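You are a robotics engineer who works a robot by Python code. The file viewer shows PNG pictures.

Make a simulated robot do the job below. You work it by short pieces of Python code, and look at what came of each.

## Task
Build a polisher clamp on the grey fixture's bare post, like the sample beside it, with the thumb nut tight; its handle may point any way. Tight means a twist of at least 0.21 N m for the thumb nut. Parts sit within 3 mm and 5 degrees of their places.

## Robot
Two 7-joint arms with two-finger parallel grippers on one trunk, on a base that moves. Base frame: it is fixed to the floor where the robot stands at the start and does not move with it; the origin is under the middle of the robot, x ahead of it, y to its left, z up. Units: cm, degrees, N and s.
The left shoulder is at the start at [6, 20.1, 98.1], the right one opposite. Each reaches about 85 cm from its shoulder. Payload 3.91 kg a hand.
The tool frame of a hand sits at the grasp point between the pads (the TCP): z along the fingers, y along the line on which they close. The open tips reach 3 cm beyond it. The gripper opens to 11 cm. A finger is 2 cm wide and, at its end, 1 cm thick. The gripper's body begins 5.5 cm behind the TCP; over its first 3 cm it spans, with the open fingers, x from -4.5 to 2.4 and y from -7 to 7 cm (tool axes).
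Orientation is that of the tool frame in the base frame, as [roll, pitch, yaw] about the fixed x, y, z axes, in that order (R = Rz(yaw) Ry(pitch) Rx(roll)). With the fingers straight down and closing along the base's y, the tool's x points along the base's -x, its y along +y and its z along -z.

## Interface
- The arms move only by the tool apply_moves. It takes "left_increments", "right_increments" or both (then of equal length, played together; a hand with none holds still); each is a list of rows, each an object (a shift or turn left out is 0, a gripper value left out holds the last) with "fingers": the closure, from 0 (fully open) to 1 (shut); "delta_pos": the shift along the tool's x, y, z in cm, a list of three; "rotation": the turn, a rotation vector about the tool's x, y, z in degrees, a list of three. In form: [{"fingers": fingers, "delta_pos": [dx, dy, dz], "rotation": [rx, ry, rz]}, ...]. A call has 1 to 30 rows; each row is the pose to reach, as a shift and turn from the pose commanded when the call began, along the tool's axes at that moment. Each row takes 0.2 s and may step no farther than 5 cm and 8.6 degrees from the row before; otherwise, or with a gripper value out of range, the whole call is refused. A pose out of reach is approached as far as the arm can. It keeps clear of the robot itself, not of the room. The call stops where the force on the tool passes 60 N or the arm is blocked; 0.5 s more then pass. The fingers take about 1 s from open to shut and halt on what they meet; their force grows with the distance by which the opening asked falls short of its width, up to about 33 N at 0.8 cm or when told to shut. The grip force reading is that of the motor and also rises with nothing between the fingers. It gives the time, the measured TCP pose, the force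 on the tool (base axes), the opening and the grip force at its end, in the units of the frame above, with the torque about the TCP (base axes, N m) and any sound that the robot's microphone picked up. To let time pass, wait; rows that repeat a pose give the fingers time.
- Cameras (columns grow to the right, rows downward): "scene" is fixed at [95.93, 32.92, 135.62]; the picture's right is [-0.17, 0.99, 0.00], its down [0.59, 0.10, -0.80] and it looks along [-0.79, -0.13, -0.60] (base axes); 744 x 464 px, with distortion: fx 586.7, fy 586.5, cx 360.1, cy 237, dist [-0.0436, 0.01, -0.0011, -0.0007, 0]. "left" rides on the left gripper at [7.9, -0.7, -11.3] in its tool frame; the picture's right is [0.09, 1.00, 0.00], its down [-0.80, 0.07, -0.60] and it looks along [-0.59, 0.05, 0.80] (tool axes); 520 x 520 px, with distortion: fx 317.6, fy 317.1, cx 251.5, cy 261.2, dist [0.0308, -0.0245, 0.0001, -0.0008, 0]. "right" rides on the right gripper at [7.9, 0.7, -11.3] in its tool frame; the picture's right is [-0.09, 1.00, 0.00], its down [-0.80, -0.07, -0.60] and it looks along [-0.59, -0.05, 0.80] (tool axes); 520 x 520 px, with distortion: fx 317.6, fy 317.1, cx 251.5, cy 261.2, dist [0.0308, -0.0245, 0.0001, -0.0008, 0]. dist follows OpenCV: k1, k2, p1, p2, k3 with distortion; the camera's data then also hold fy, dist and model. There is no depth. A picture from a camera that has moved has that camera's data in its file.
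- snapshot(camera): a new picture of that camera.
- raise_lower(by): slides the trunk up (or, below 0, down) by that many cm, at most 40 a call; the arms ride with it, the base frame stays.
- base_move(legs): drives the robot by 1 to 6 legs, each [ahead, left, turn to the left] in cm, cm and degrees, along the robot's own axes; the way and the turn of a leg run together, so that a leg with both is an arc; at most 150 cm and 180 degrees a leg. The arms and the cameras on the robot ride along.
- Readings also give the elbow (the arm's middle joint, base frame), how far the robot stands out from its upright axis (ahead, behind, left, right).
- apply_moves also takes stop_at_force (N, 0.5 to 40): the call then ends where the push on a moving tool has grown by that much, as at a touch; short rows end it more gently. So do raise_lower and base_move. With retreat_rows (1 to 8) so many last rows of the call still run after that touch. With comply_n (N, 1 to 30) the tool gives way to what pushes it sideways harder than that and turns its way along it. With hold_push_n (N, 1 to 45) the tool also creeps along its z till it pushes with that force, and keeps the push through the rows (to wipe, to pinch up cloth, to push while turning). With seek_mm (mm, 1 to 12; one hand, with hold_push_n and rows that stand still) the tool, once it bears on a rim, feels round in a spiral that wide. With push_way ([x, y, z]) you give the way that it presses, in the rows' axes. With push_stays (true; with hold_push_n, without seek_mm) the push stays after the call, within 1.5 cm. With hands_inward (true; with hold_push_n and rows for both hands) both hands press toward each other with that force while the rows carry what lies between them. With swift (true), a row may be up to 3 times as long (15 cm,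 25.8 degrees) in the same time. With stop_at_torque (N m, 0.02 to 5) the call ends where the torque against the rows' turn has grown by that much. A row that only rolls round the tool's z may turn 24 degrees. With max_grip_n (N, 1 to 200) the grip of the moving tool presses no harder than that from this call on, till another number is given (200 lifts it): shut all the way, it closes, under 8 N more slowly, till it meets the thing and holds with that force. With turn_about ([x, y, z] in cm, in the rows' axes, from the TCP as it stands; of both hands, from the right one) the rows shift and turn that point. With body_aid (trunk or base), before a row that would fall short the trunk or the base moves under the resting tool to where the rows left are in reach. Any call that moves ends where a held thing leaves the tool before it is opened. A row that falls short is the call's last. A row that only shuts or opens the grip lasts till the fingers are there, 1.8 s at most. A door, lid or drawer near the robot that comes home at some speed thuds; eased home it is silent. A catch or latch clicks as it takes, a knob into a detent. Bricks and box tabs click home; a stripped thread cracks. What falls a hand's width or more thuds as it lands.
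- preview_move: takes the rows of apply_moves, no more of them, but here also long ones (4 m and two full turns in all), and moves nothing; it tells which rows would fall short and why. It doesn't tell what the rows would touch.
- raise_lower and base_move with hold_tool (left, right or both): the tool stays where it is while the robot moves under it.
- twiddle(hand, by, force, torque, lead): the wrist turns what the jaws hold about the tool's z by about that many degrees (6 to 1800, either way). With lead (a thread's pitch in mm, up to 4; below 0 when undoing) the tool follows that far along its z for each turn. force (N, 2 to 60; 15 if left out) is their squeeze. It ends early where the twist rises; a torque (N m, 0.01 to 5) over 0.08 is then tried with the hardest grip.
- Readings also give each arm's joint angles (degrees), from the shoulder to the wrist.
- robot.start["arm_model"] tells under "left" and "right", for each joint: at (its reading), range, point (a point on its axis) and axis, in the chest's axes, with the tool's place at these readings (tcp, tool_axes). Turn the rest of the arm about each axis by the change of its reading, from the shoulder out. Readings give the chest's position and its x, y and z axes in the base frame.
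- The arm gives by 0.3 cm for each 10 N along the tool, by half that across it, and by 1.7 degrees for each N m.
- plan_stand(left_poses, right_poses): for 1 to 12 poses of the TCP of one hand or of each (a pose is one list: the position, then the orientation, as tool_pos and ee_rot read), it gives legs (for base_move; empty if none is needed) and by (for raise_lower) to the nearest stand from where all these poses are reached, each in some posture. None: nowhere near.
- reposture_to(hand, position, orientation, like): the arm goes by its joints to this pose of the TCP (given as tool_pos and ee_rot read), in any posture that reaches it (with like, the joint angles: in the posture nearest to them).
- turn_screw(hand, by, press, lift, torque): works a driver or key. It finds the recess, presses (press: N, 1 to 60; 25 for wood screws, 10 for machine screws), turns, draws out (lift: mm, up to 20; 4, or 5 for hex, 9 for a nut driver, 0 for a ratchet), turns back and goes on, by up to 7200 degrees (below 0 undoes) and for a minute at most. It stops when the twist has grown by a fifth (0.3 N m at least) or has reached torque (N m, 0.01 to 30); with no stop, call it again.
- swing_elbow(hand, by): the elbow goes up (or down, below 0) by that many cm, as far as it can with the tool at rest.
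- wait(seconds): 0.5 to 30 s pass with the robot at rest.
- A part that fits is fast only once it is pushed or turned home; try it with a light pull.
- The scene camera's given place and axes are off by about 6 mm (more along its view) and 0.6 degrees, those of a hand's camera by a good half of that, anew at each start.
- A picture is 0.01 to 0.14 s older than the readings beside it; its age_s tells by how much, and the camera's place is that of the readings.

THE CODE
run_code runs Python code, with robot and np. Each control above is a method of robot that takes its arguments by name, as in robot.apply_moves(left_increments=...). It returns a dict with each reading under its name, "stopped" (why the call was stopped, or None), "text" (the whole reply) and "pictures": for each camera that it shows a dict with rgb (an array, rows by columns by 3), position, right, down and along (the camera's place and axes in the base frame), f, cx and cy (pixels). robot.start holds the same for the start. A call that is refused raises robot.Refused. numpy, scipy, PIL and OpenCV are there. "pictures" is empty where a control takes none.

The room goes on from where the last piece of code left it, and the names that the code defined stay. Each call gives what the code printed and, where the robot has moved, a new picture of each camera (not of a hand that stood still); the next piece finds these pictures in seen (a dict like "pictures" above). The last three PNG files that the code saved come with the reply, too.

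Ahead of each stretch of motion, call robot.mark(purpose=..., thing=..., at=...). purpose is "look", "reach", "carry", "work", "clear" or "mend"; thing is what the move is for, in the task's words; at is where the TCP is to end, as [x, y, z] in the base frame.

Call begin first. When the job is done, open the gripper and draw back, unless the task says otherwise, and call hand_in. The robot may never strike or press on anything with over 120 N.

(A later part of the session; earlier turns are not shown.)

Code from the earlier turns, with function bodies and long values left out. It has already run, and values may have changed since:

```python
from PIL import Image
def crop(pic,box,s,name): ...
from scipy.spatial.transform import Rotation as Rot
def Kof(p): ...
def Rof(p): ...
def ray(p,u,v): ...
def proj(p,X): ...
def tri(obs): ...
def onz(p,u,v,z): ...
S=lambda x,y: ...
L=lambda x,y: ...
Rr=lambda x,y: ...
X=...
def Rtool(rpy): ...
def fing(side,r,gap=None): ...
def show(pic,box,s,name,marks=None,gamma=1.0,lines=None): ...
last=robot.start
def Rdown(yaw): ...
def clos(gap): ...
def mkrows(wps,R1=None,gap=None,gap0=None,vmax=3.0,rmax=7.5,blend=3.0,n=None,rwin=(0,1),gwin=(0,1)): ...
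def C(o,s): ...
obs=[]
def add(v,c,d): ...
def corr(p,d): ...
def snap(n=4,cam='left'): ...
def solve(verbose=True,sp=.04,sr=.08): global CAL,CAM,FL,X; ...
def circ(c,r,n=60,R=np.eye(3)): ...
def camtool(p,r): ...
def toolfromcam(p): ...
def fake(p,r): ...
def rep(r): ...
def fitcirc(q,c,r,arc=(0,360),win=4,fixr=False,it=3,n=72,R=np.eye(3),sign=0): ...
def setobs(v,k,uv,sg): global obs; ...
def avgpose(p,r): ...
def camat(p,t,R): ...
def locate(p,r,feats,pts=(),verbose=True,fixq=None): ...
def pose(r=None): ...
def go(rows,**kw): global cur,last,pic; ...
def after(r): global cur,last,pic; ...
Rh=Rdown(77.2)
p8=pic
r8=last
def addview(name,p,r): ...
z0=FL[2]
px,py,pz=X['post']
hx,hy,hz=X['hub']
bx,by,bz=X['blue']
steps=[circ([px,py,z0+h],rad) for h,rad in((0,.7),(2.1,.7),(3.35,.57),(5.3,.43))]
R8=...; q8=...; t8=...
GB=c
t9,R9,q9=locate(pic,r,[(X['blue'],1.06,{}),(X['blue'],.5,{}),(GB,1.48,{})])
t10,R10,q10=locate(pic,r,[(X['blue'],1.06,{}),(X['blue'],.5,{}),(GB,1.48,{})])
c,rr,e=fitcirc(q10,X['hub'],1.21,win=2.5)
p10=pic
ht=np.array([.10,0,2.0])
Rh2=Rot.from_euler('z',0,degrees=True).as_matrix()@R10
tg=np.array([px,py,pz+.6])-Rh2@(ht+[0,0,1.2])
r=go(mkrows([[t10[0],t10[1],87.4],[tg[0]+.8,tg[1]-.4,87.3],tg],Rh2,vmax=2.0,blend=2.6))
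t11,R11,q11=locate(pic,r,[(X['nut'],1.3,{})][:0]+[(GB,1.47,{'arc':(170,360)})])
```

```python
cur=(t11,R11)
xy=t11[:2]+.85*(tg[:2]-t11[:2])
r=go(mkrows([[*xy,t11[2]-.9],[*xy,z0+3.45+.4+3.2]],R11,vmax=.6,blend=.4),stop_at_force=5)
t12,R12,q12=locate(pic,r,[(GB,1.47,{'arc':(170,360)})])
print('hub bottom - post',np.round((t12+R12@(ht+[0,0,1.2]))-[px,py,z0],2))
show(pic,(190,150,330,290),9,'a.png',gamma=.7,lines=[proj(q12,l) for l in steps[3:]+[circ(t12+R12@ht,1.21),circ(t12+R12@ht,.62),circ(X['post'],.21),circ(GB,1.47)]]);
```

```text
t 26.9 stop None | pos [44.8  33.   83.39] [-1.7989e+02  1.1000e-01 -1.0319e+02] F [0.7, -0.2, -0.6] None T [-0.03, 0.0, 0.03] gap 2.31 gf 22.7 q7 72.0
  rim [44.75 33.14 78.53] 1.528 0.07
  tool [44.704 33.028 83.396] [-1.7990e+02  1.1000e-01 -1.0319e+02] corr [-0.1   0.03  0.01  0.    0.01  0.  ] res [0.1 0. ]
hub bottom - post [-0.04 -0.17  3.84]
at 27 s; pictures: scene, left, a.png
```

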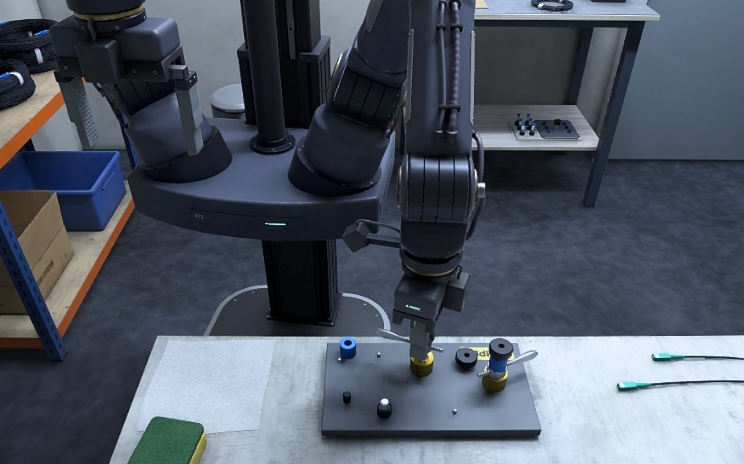

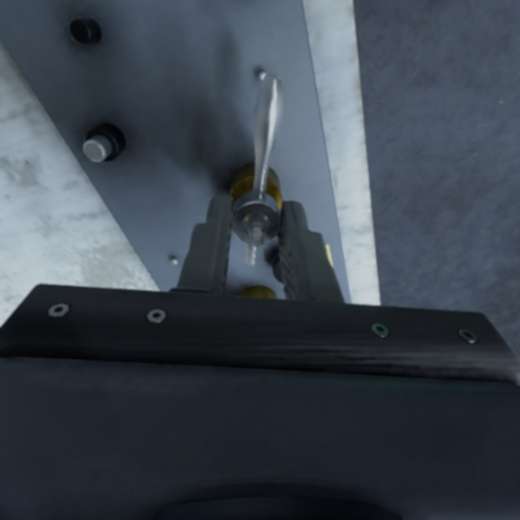

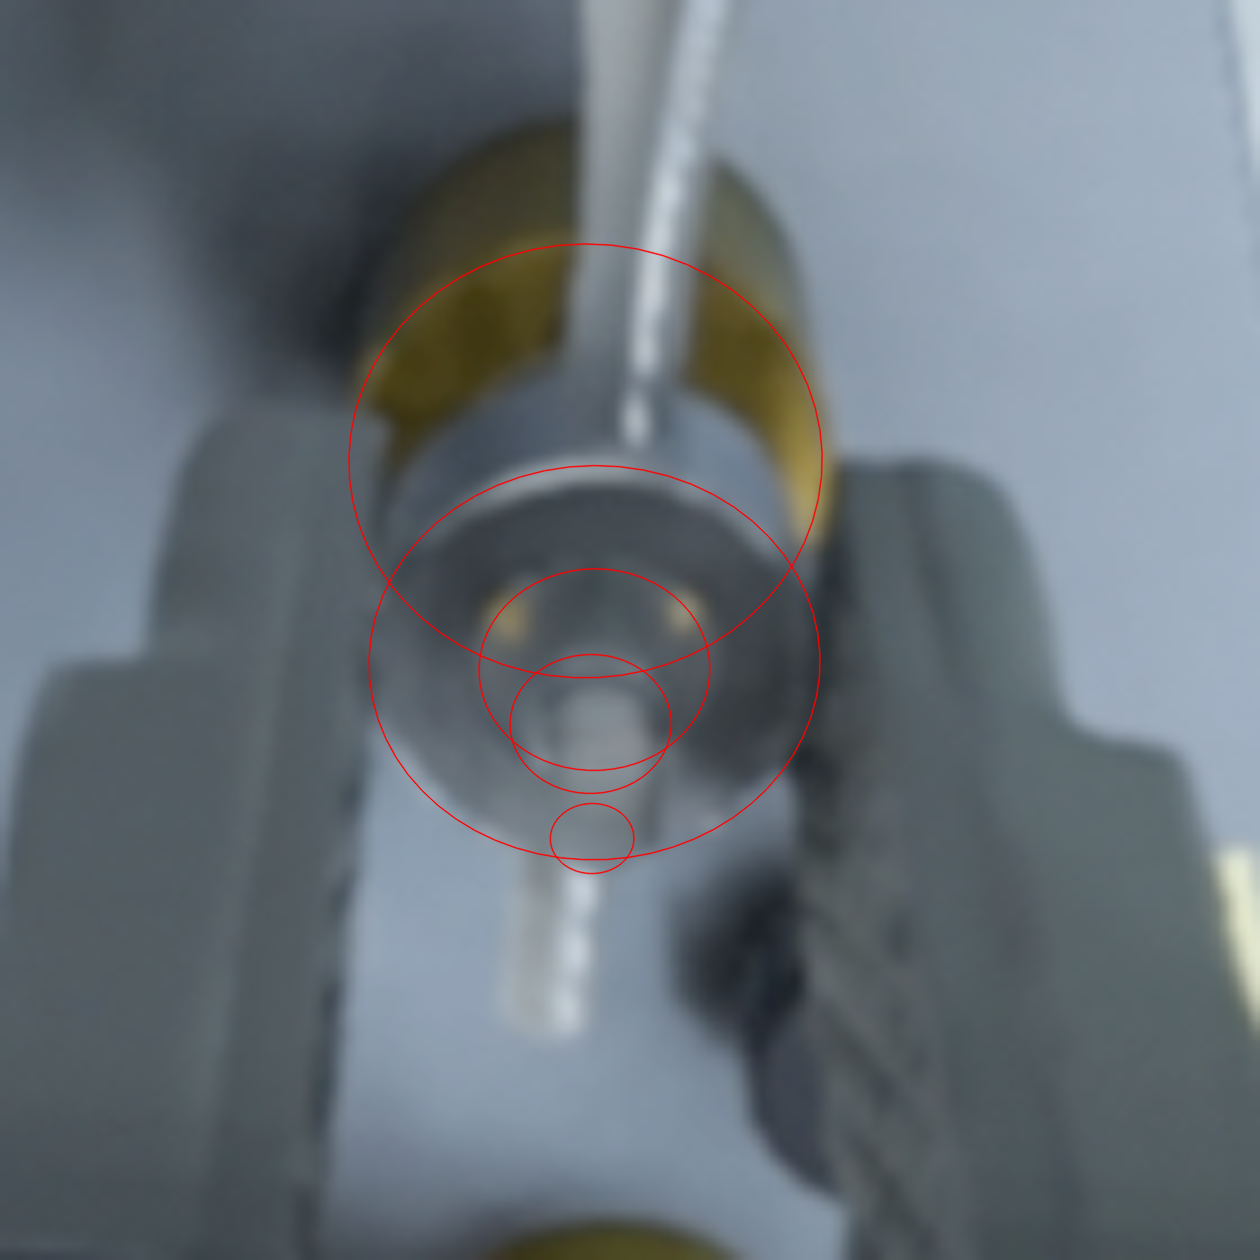

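```python
p12=pic;r12=last
t12,R12,q12=locate(pic,r12,[(GB,1.475,{'arc':(170,360),'fixr':True})])
print('hub bottom - post',np.round((t12+R12@(ht+[0,0,1.2]))-[px,py,z0],2))
def tiles(p,q,items,name,h=12,s=14):
    out=[]
    for c,rad in items:
        u=proj(q,c)[0]; b=(int(u[0])-h,int(u[1])-h,int(u[0])+h,int(u[1])+h)
        if min(b)<0 or max(b)>520: print('out',c); continue
        print(np.round(c,2),np.round(u,2),'origin',b[:2])
        out.append(show(p,b,s,None,gamma=.7,lines=[proj(q,circ(c,rad))]))
    Image.fromarray(np.hstack(out)).save(name)
tiles(pic,q12,[(X['pin1'],.22),(X['pin2'],.22),(X['lab_nR'],.05),(X['hub'],.42)],'a.png',h=16,s=11)
a=show(p10,(225,185,290,260),10,None,gamma=.6,lines=[proj(q10,circ(t10+R10@ht,1.21))]); b=show(pic,(225,185,290,260),10,None,gamma=.6,lines=[proj(q12,circ(t12+R12@ht,1.21))])
Image.fromarray(np.hstack([a,b])).save('b.png')
```

```text
rim [44.75 33.14 78.53] 1.475 0.18
  tool [44.739 33.083 83.414] [-1.7990e+02  1.1000e-01 -1.0319e+02] corr [-0.07  0.08  0.03  0.01  0.01  0.  ] res [0.1 0.1]
hub bottom - post [-0.01 -0.11  3.86]
[43.61 27.36 76.88] [261.9   75.02] origin (245, 59)
[51.09 37.6  76.91] [173.56 259.97] origin (157, 243)
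[40.34 37.98 76.38] [327.53 242.46] origin (311, 226)
[52.42 29.19 78.74] [ 91.57 149.92] origin (75, 133)
at 27 s; pictures: a.png, b.png
```

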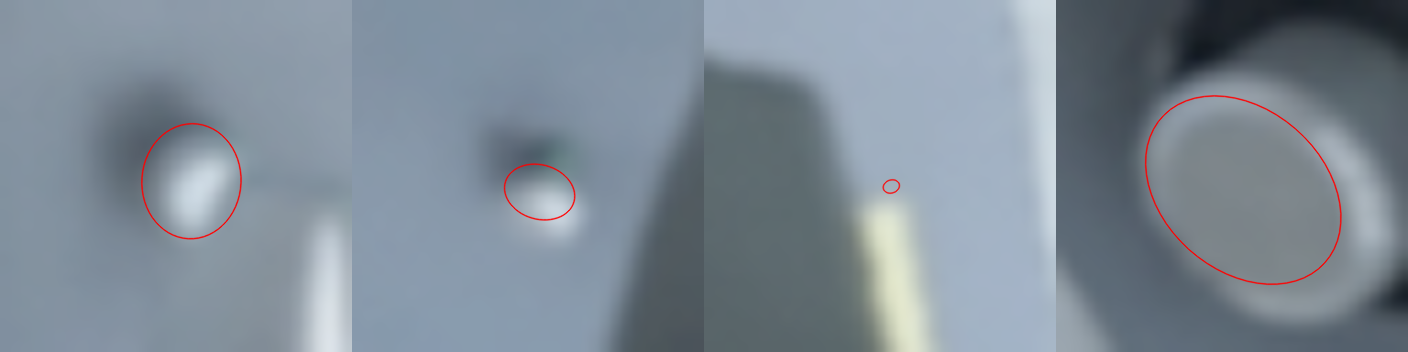

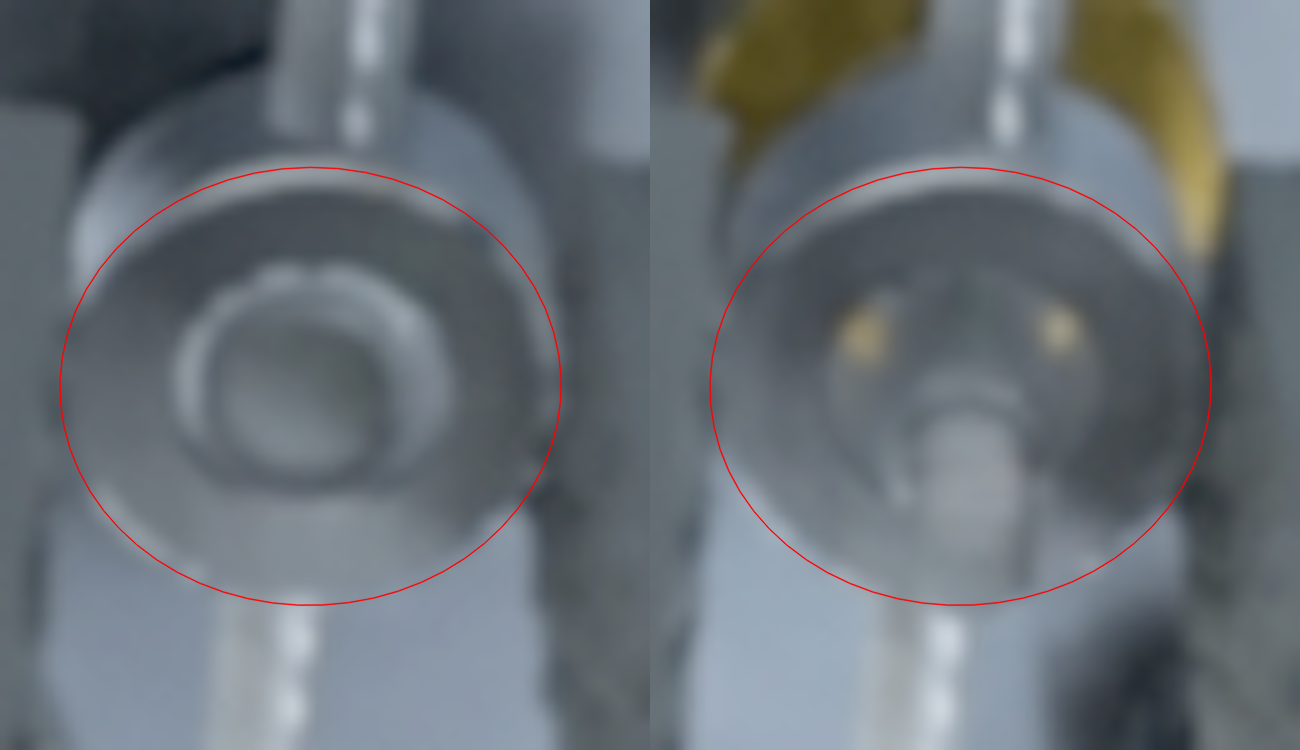

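```python
GB2=np.array([px+.01,py+.01,GB[2]])
t12,R12,q12=locate(pic,r12,[(GB2,1.49,{'arc':(170,360),'fixr':True,'sg':.5})],[(X['lab_nR'],(329.0,244.0),.4),(X['pin2'],(174.4,261.8),.7),(X['pin1'],(262.0,75.8),.8)])
ht=np.array([.12,0,2.0])
d=(t12+R12@(ht+[0,0,1.2]))-[px,py,z0]; print('hub bottom - post',np.round(d,2))
cur=(t12,R12)
xy=t12[:2]-.8*d[:2]
r=go(mkrows([[*xy,t12[2]-.2],[*xy,GB[2]+3.2-.3]],R12,vmax=.3,blend=.08),stop_at_force=6)
t13,R13,q13=locate(pic,r,[(GB2,1.49,{'arc':(190,330),'fixr':True,'sg':.5})])
print('hub bottom - bush top',np.round((t13+R13@(ht+[0,0,1.2]))-GB2,2))
show(pic,(190,150,330,290),9,'a.png',gamma=.7,lines=[proj(q13,l) for l in steps[3:]+[circ(t13+R13@ht,1.21),circ(X['post'],.21),circ(GB2,1.49)]]);
```

```text
rim [44.74 33.11 78.53] 1.49 0.08
  tool [44.766 33.056 83.29 ] [-1.7985e+02  8.0000e-02 -1.0328e+02] corr [-0.04  0.06 -0.1  -0.03 -0.03 -0.09] res [-1.3 -0.7 -0.7 -0.5  0.6  0.2  2.   0.8]
hub bottom - post [ 0.02 -0.16  3.73]
t 29.3 stop stopped in row 10 (left hand): the force on the tool changed by as much as was asked; the commanded pose now lies on the row's line, as far along as the tool got | pos [44.76 33.17 81.73] [-1.7984e+02  7.0000e-02 -1.0327e+02] F [0.1, -0.5, -0.2] None T [0.01, 0.03, -0.03] gap 2.31 gf 22.0 q7 72.4
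   > stopped in row 10 (left hand): the force on the tool changed by as much as was asked; the commanded pose now lies on the row's line, as far along as the tool got
  rim [44.74 33.11 78.53] 1.49 0.12
  tool [44.784 33.154 81.723] [-1.7984e+02  7.0000e-02 -1.0327e+02] corr [ 0.02 -0.02 -0.01 -0.   -0.    0.  ] res [-0.1 -0.1]
hub bottom - bush top [ 0.03 -0.08 -0.  ]
at 29 s; pictures: scene, left, a.png
```

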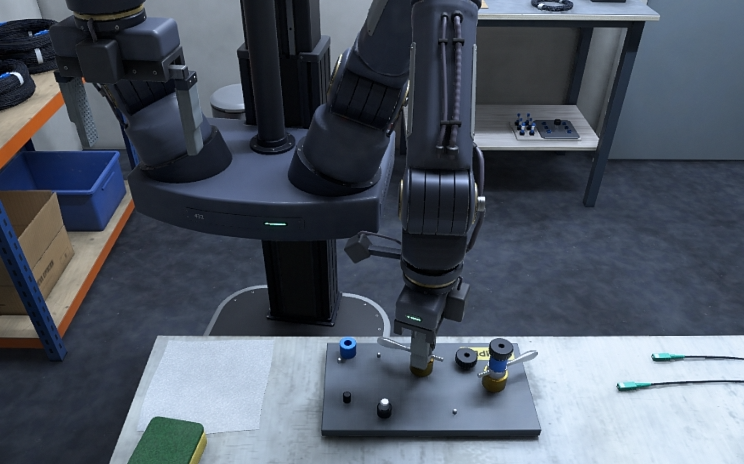

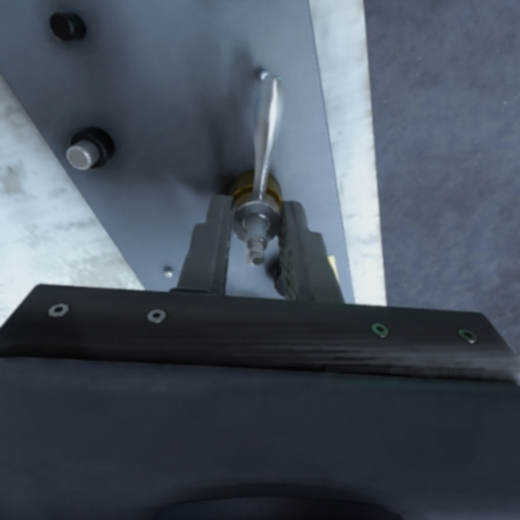

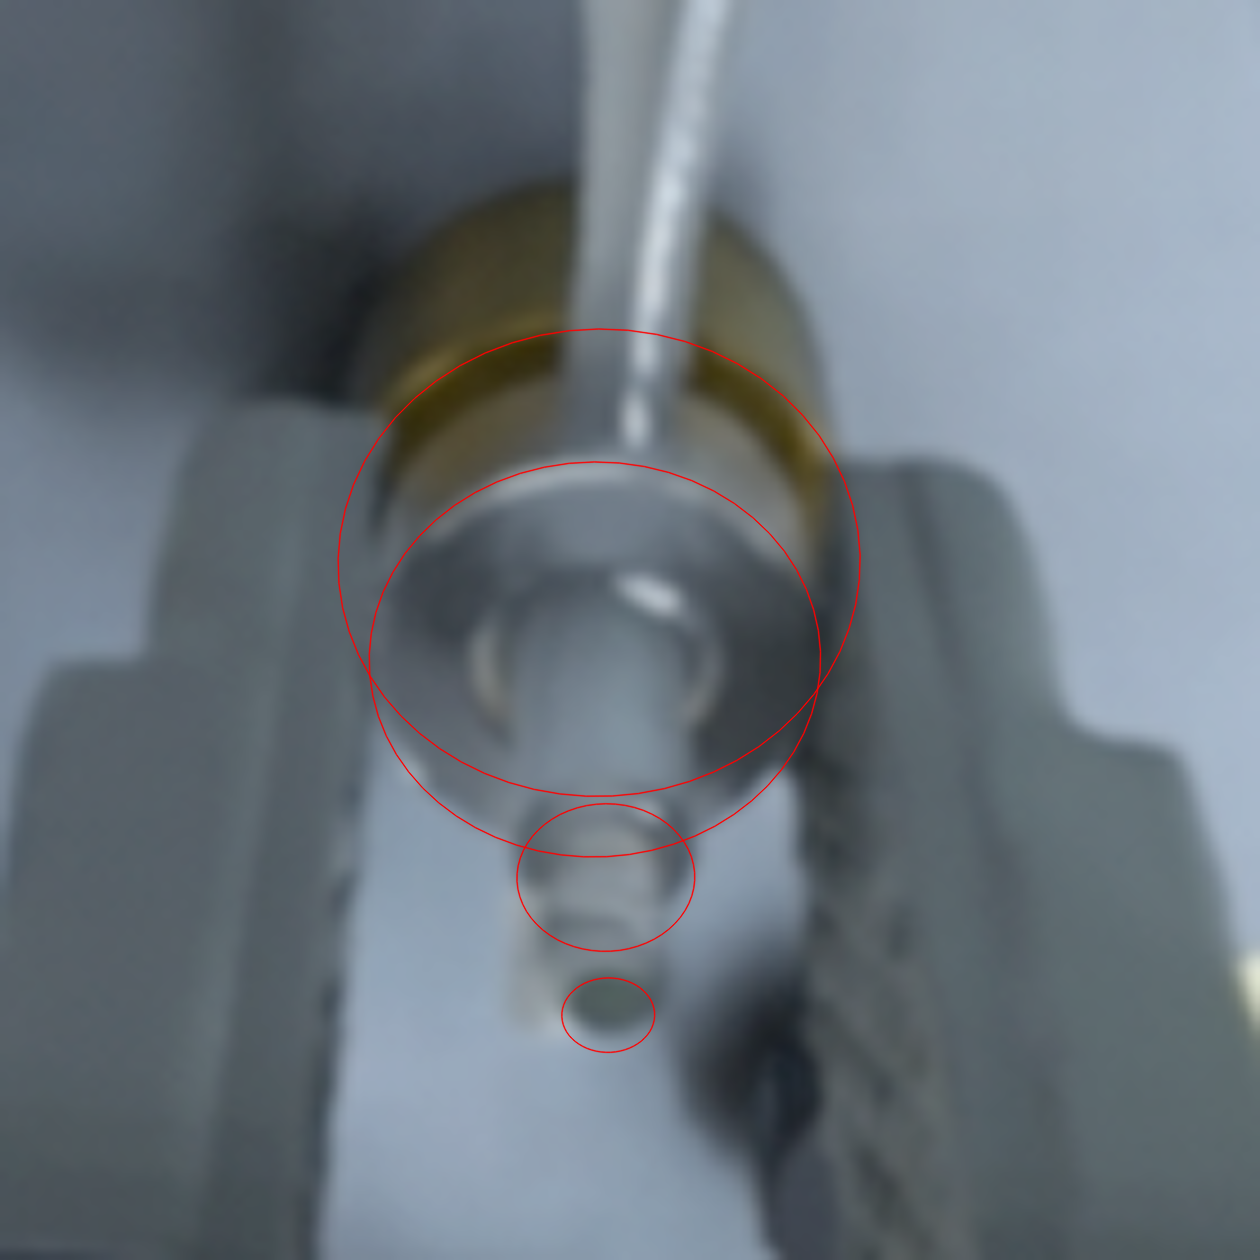

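```python
robot.mark(purpose='clear',thing='handle',at=[float(t13[0]),float(t13[1]),84.0])
r=go([{'fingers':clos(3.9)}])
cur=(t13,R13)
robot.mark(purpose='reach',thing='blue spacer',at=[float(bx),float(by),80.3])
Rb=Rdown(77)
r=go(mkrows([[t13[0],t13[1],84.2],[t13[0]-.7,t13[1]-3.5,84.4],[bx,by+.3,84.0],[bx,by,82.6]],Rb,vmax=2.2,blend=1.5))
t14,R14,q14=locate(pic,r,[(X['blue'],1.06,{}),(X['blue'],.5,{})])
HB=np.array([px,py,GB[2]+1.2])
show(pic,(150,100,370,310),6,'a.png',gamma=.7,lines=[proj(q14,l) for l in [circ(X['blue'],1.06),circ(X['pin3'],.22),circ(X['pin1'],.22),circ(X['c_nearR'],.05)]]);
show(snap(4,'scene'),(330,300,550,420),6,'b.png',gamma=.8);
```

```text
t 30.1 stop None | pos [44.76 33.13 81.74] [-1.7987e+02  4.0000e-02 -1.0326e+02] F [0.0, 0.4, 0.5] [-0.23, -0.03, -0.08] T [0.0, -0.03, 0.05] gap 3.92 gf 0.0 q7 72.4
t 32.4 stop None | pos [43.93 23.22 82.76] [-1.7992e+02  4.0000e-02 -1.0269e+02] F [-0.5, 0.4, 0.3] None T [0.0, -0.03, -0.03] gap 3.92 gf 0.0 q7 89.0
  rim [43.72 23.25 78.41] 1.072 0.1
  rim [43.72 23.25 78.41] 0.499 0.08
  tool [43.842 23.284 82.778] [-1.7993e+02  5.0000e-02 -1.0269e+02] corr [-0.09  0.06  0.02  0.01  0.01 -0.  ] res [ 0.3  0.4 -0.2 -0.3]
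at 32 s; pictures: scene, left, a.png, b.png
```

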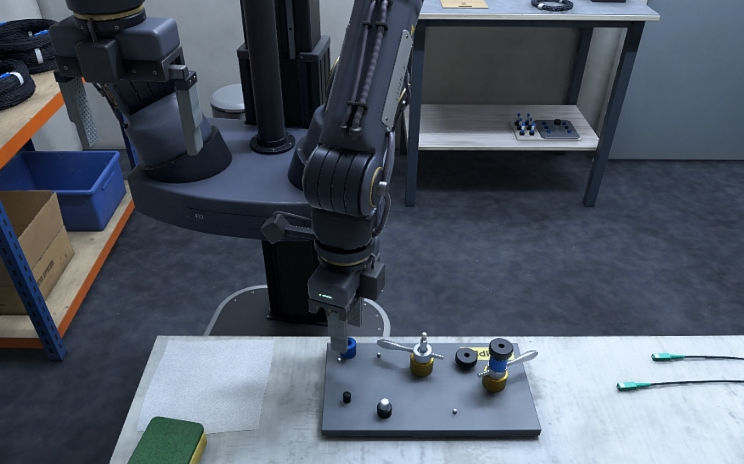

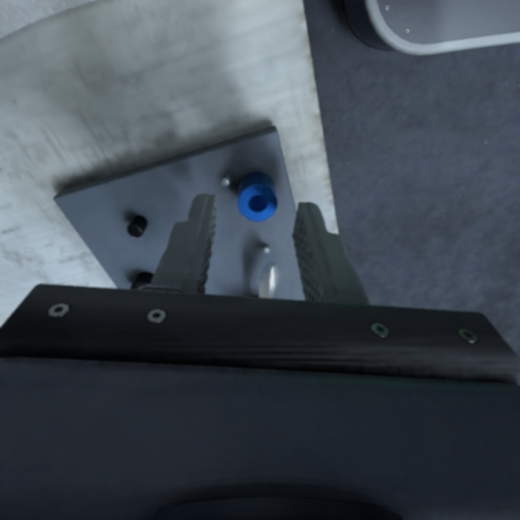

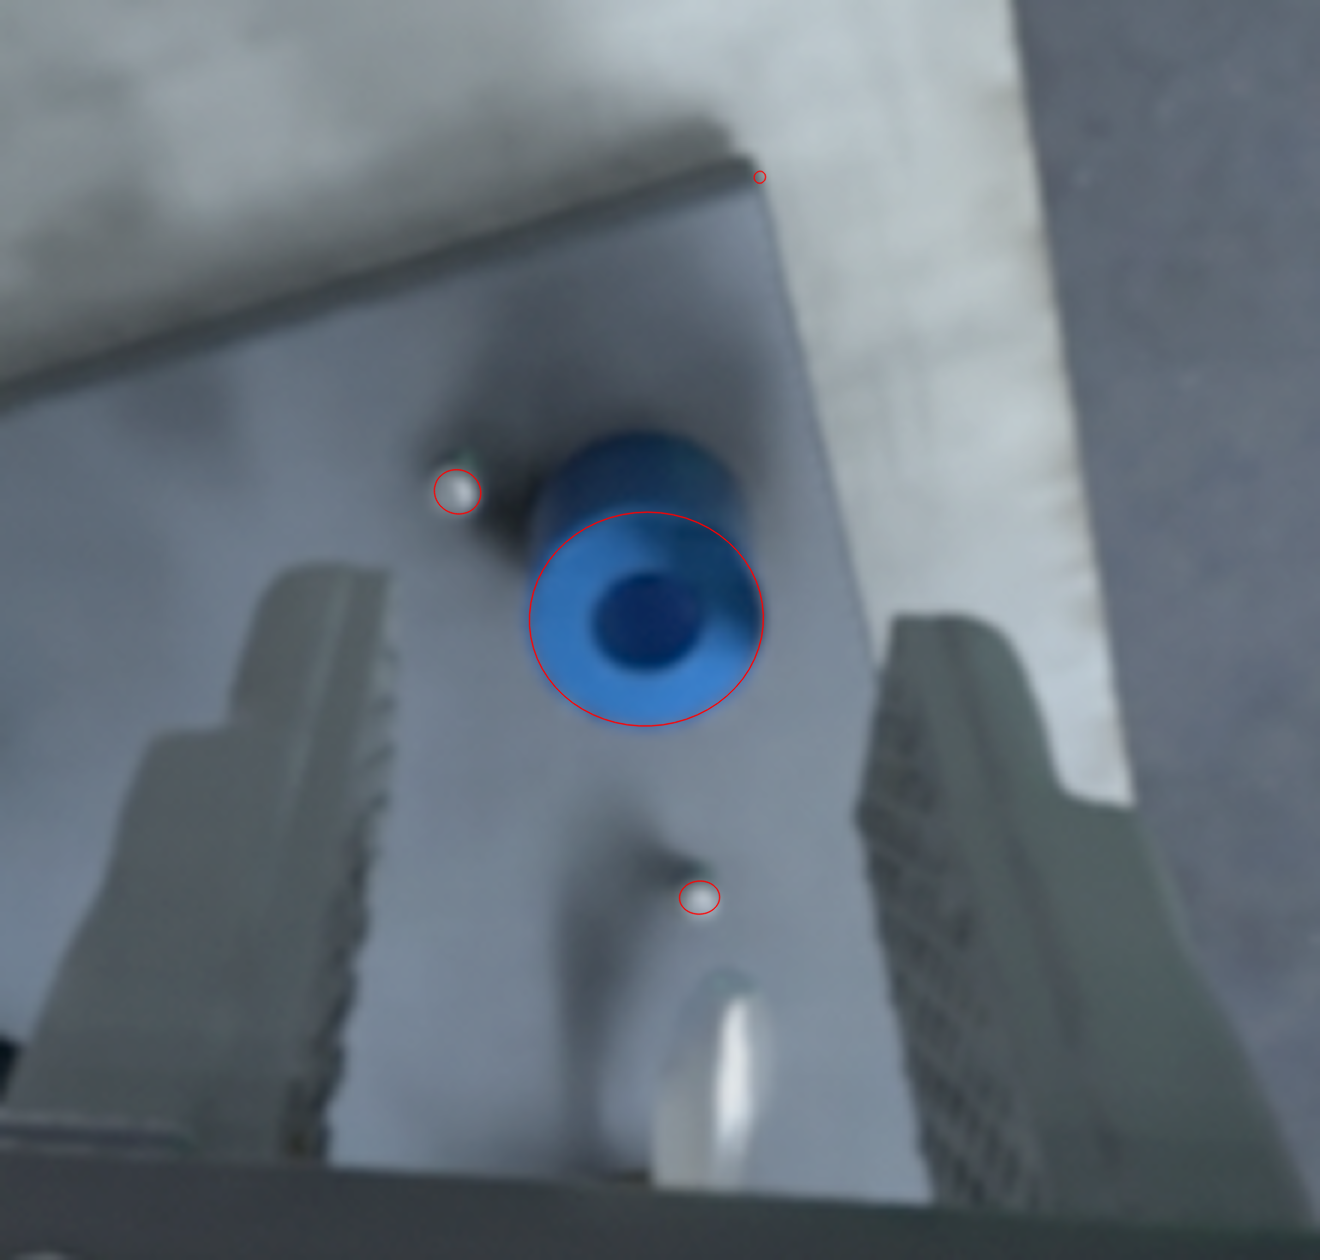

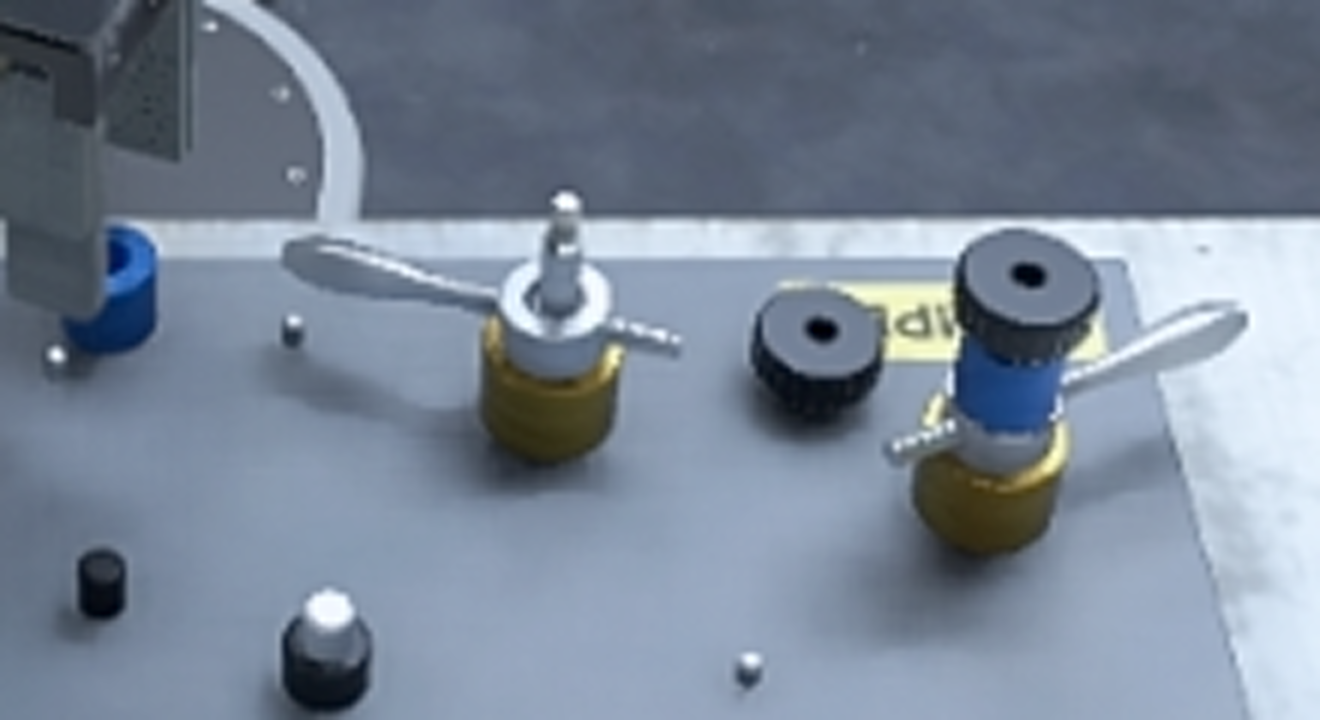

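```python
cur=(t14,R14)
r=go(mkrows([[bx+.02,by,80.3]],Rb,vmax=1.0),stop_at_force=6)
t15,R15,q15=locate(pic,r,[(X['blue'],1.06,{}),(X['blue'],.5,{})])
print('blue in tool',np.round(R15.T@(X['blue']-t15),2))
if r['stopped'] is None and np.abs(R15.T@(X['blue']-t15))[:2].max()<.3:
    r=go([{'fingers':1.0}],max_grip_n=15)
    p16=pic; r16=r
    q16=camat(pic,t15,R15)
    tiles(pic,q16,[(X['blue'],1.06),(X['pin1'],.22),(X['c_nearR'],.05),(X['c_farR'],.05)],'a.png',h=28,s=6)
```

```text
t 33.9 stop None | pos [43.56 23.23 80.17] [ 1.7987e+02 -1.1000e-01 -1.0322e+02] F [0.7, 0.2, 0.3] None T [0.02, 0.01, 0.0] gap 3.92 gf 0.1 q7 88.7
  rim [43.72 23.25 78.41] 1.087 0.17
  rim [43.72 23.25 78.41] 0.498 0.11
  tool [43.618 23.291 80.2  ] [ 1.7987e+02 -1.1000e-01 -1.0322e+02] corr [ 0.06  0.06  0.03  0.   -0.    0.  ] res [ 0.7  1.2 -0.9 -0.9]
blue in tool [ 0.01 -0.11  1.79]
t 35.5 stop None | pos [43.57 23.26 80.31] [ 179.75   -0.28 -103.19] F [0.0, -0.3, 2.2] [-0.05, 0.1, 0.39] T [-0.02, -0.03, -0.03] gap 2.08 gf 13.2 q7 88.4
[43.72 23.25 78.41] [253.08 227.87] origin (225, 199)
[43.61 27.36 76.88] [264.26 273.91] origin (236, 245)
[42.29 20.1  76.32] [273.68 143.84] origin (245, 115)
out [55.94304213 22.31033553 76.36443976]
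at 36 s; pictures: scene, left, a.png
```

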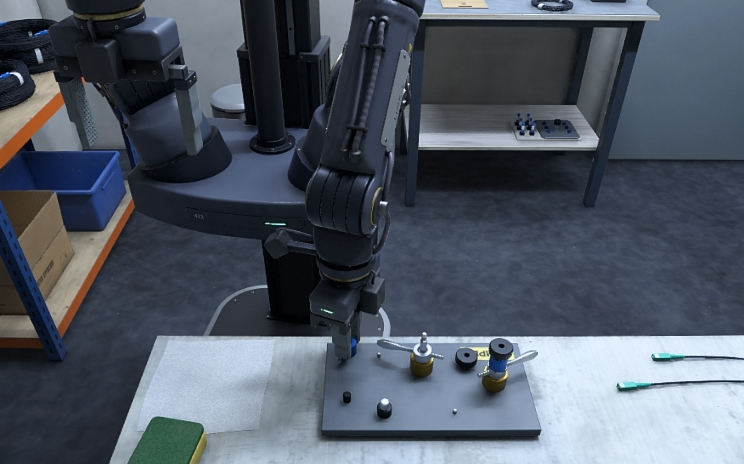

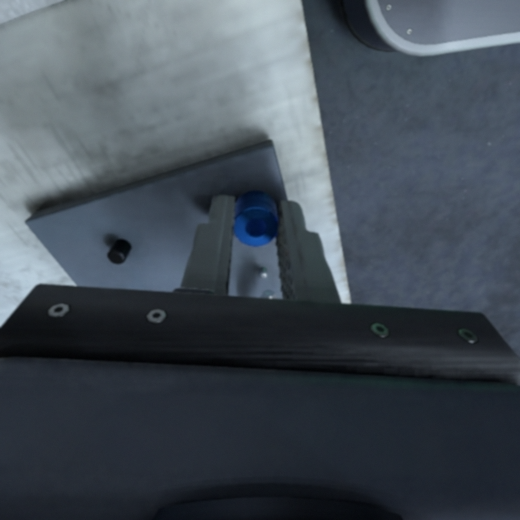

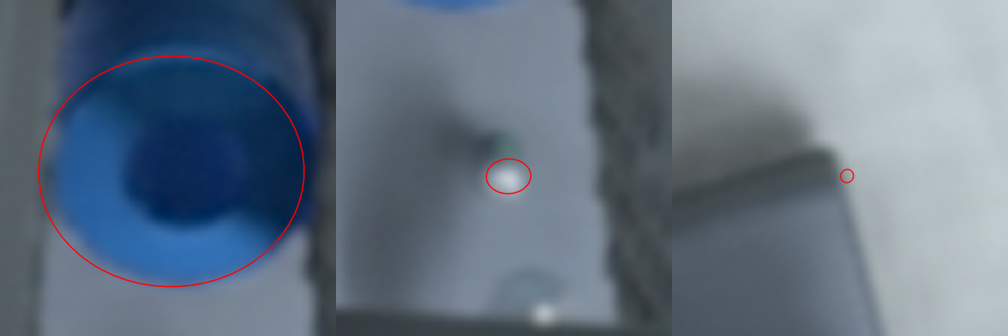

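```python
t16=t15+[0,0,.03]; R16=cur[1]; q16=camat(p16,t16,R16)
c,rr,e=fitcirc(q16,X['blue']+[-.1,0,0],1.07,win=3); c2,r2,e2=fitcirc(q16,c,.5,win=2)
bt=R16.T@((c+c2)/2-t16); print(R16.T@(c-t16),rr,R16.T@(c2-t16),r2)
cur=(t16,R16)
tg=np.array([px,py,pz+.6])-R16@(bt+[0,0,2.05]); print(tg)
robot.mark(purpose='carry',thing='blue spacer',at=[float(tg[0]),float(tg[1]),float(HB[2]+2.05+bt[2])])
r=go(mkrows([[t16[0],t16[1],86.0],[tg[0]-.4,tg[1]-3.8,88.3],[tg[0],tg[1]-.3,88.2],tg],R16,vmax=2.2,blend=2.6))
t17,R17,q17=locate(pic,r,[(HB,1.21,{'arc':(170,360),'fixr':True})]); p17=pic; r17=r
show(pic,(160,40,360,310),5,'a.png',gamma=.7,lines=[proj(q17,l) for l in [circ(t17+R17@bt,1.07),circ(GB2,1.49),circ(HB,1.21),circ(X['pin1'],.22),circ(X['pin2'],.22),circ(X['lab_nR'],.05),circ(X['nut'],1.3)]]);
```

```text
[-0.00234446 -0.00184911  1.81680191] 1.0447224552571763 [0.01714894 0.00617937 1.81693408] 0.5113870653221922
[44.75496239 33.12562857 87.23266844]
t 38.2 stop None | pos [44.71 33.04 87.27] [ 179.75   -0.33 -103.15] F [-0.2, -0.8, -0.1] None T [-0.02, -0.01, 0.02] gap 2.08 gf 13.0 q7 71.4
  rim [44.73 33.1  79.73] 1.21 0.16
  tool [44.663 33.187 87.301] [ 179.74   -0.31 -103.15] corr [-0.04  0.15  0.03  0.02  0.01  0.  ] res [0.1 0.2]
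at 38 s; pictures: scene, left, a.png
```

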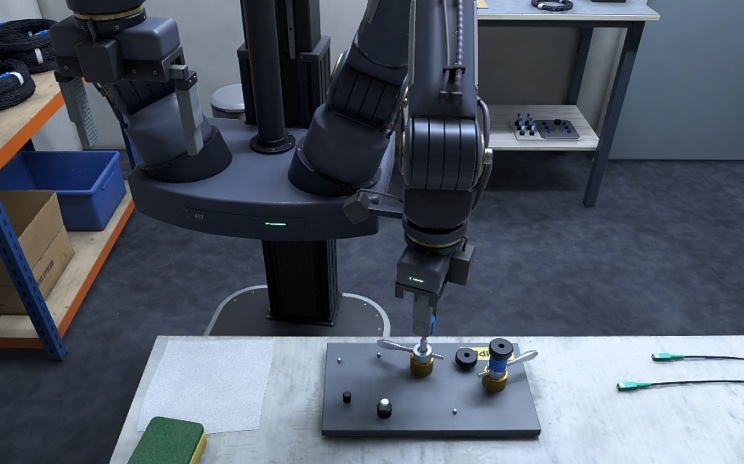

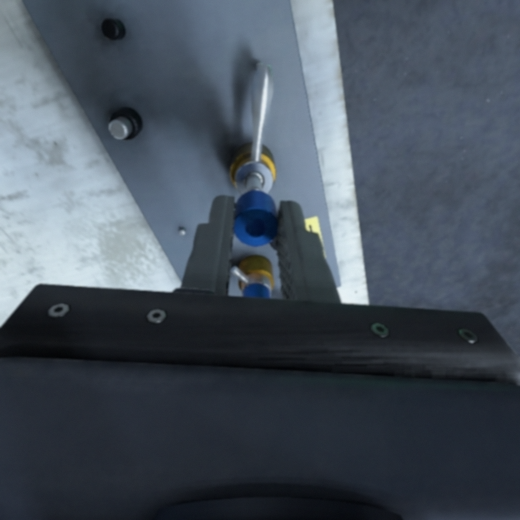

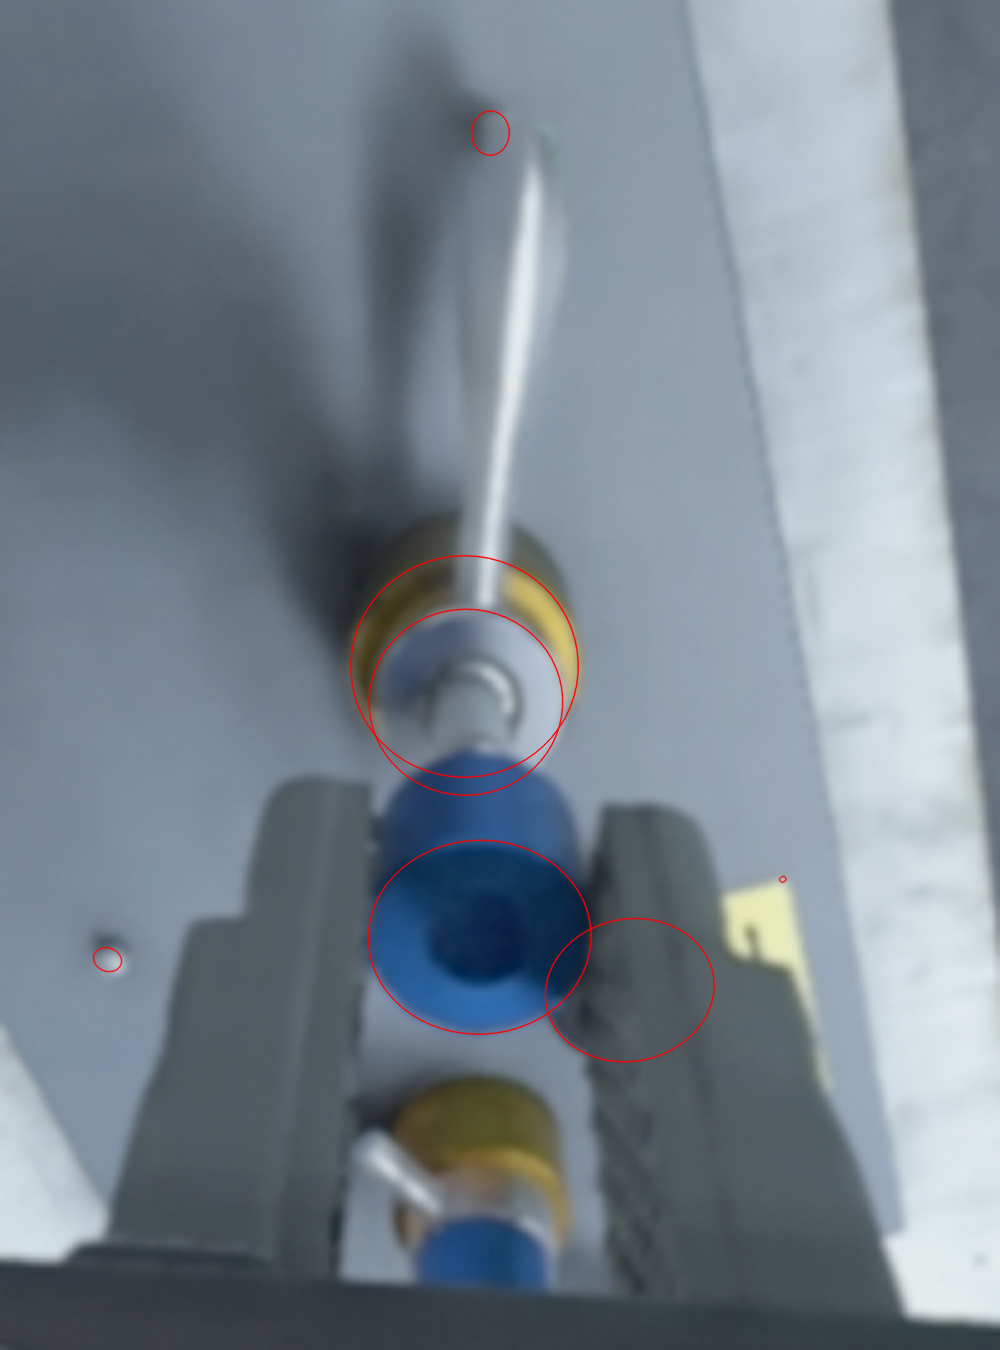

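```python
c17=C((160,40),5)
S2=snap(6,'scene'); qS2=dict(CAM['S']); qS2['rgb']=S2['rgb']
addview('L12',p12,r12); addview('L17',p17,r17)
add('L17',c17,dict(lab_nR=(789,880,.4),pin2=(110,962,.7),c_nearL=(904,1230,.5)))
setobs('L12','lab_nR',(329.0,244.0),.4); setobs('L12','pin2',(174.4,261.8),.7); setobs('L12','pin1',(262.0,75.8),.8)
pg=X['hub']+[0,0,-.05]
ims=[]
for v,q in(('S',qS2),('L12',q12),('L17',q17)):
    c,rr,e=fitcirc(q,pg,.45,win=2.5); u=proj(q,c)[0]; print(v,c,rr,e); 
    ims.append(show(q,(int(u[0])-18,int(u[1])-18,int(u[0])+18,int(u[1])+18),11,None,gamma=.8,lines=[proj(q,circ(c,rr))]))
Image.fromarray(np.hstack(ims)).save('a.png')
t17,R17,q17=locate(p17,r17,[(HB,1.21,{'arc':(170,360),'fixr':True,'sg':.5}),(GB2,1.49,{'arc':(170,360),'fixr':True,'sg':.5,'win':2})],[(X[k],uv,sg) for v,k,uv,sg in obs if v=='L17'])
print('blue bottom - post',np.round((t17+R17@(bt+[0,0,2.05]))-[px,py,z0],2))
show(p17,(222,140,292,255),11,'b.png',gamma=.7,lines=[proj(q17,l) for l in [circ(t17+R17@bt,1.07),circ(t17+R17@(bt+[0,0,2.05]),1.07),circ(GB2,1.49),circ(HB,1.21),steps[2],steps[3]]]);
```

```text
S [52.53122161 29.26453226 78.69327611] 0.41774471991244644 0.11334403401454646
L12 [52.39608282 29.15063573 78.69327611] 0.4552590225955867 0.11058550324444122
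L17 [52.31080425 29.22712378 78.69327611] 0.526912490878321 0.07047451660054087
  rim [44.73 33.1  79.73] 1.21 0.16
  rim [44.74 33.11 78.53] 1.49 0.11
  tool [44.674 33.171 87.275] [ 179.76   -0.31 -103.22] corr [-0.03  0.13  0.    0.02 -0.01 -0.07] res [-2.5  0.1 -0.4 -0.3  0.1  0.1  0.6  0.8  1.1 -0.5]
blue bottom - post [-0.08  0.04  7.05]
at 38 s; pictures: a.png, b.png
```

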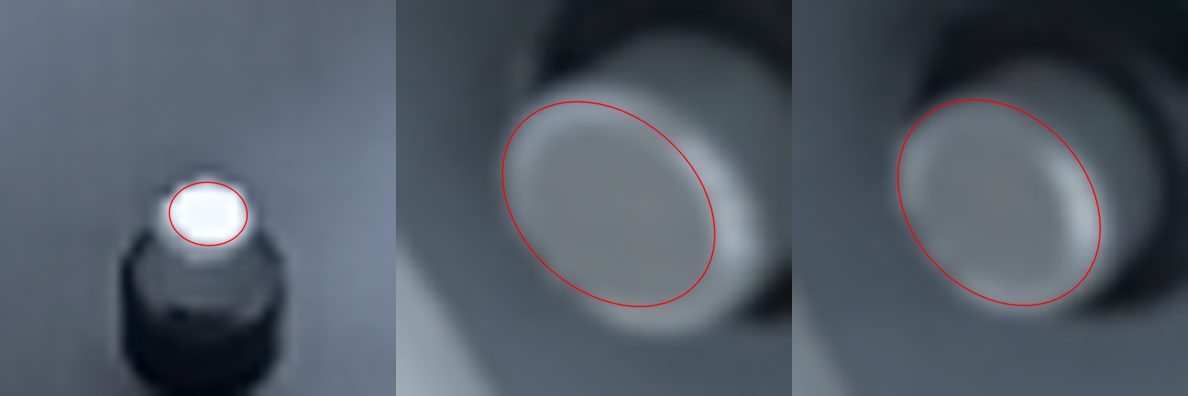

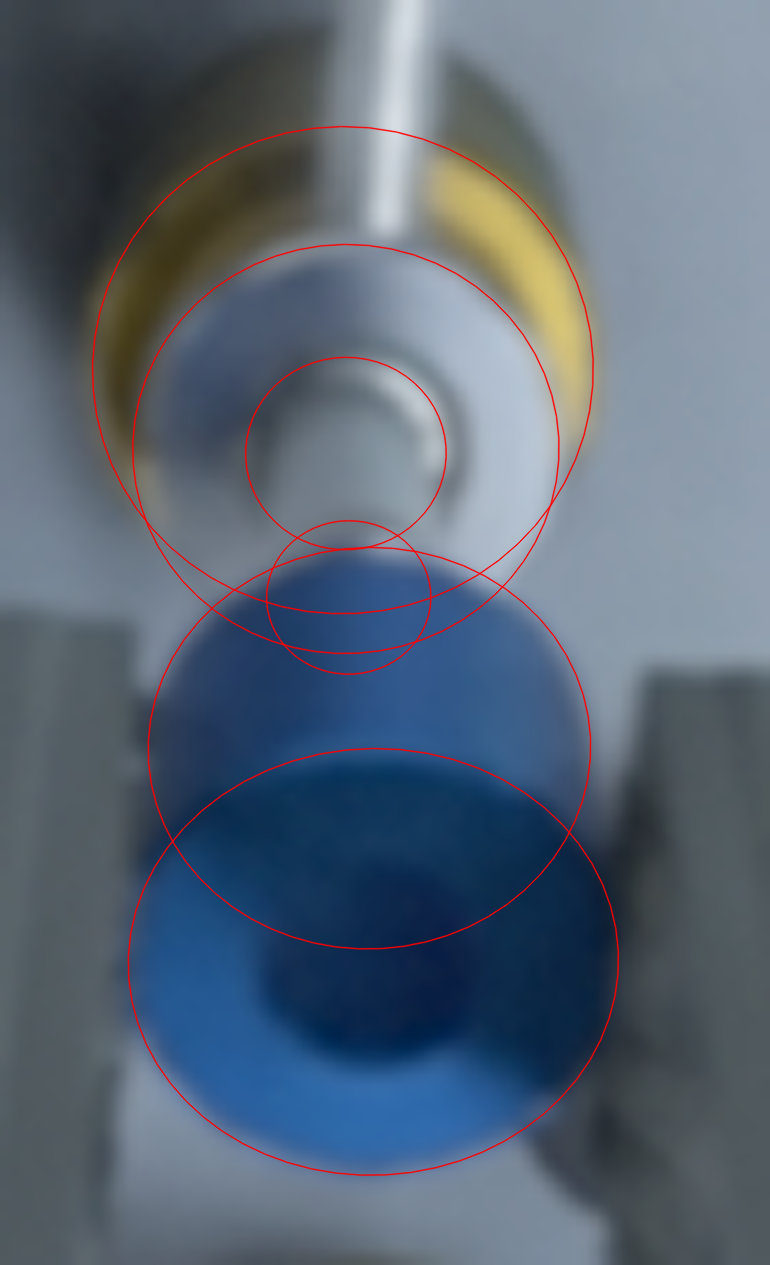

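```python
cur=(t17,R17)
xy=t17[:2]+[.055,-.03]
zs=HB[2]+2.05+bt[2]
r=go(mkrows([[*xy,t17[2]-.5],[*xy,zs-.3]],R17,vmax=.45,blend=.2),stop_at_force=5)
print('seat z',zs)
t18,R18=cur; q18=camat(pic,t18,R18)
show(pic,(190,150,330,290),9,'a.png',gamma=.7,lines=[proj(q18,l) for l in [circ(t18+R18@bt,1.07),circ(X['post'],.21),circ(GB2,1.49),circ(HB,1.21)]]);
```

```text
t 41.4 stop stopped in row 14 (left hand): the force on the tool changed by as much as was asked; the commanded pose now lies on the row's line, as far along as the tool got | pos [44.77 33.06 83.55] [ 1.7995e+02 -1.1000e-01 -1.0313e+02] F [-1.4, 1.6, 0.9] None T [0.0, 0.01, -0.02] gap 2.08 gf 12.8 q7 71.3
   > stopped in row 14 (left hand): the force on the tool changed by as much as was asked; the commanded pose now lies on the row's line, as far along as the tool got
seat z 83.59284278058301
at 41 s; pictures: scene, left, a.png
```

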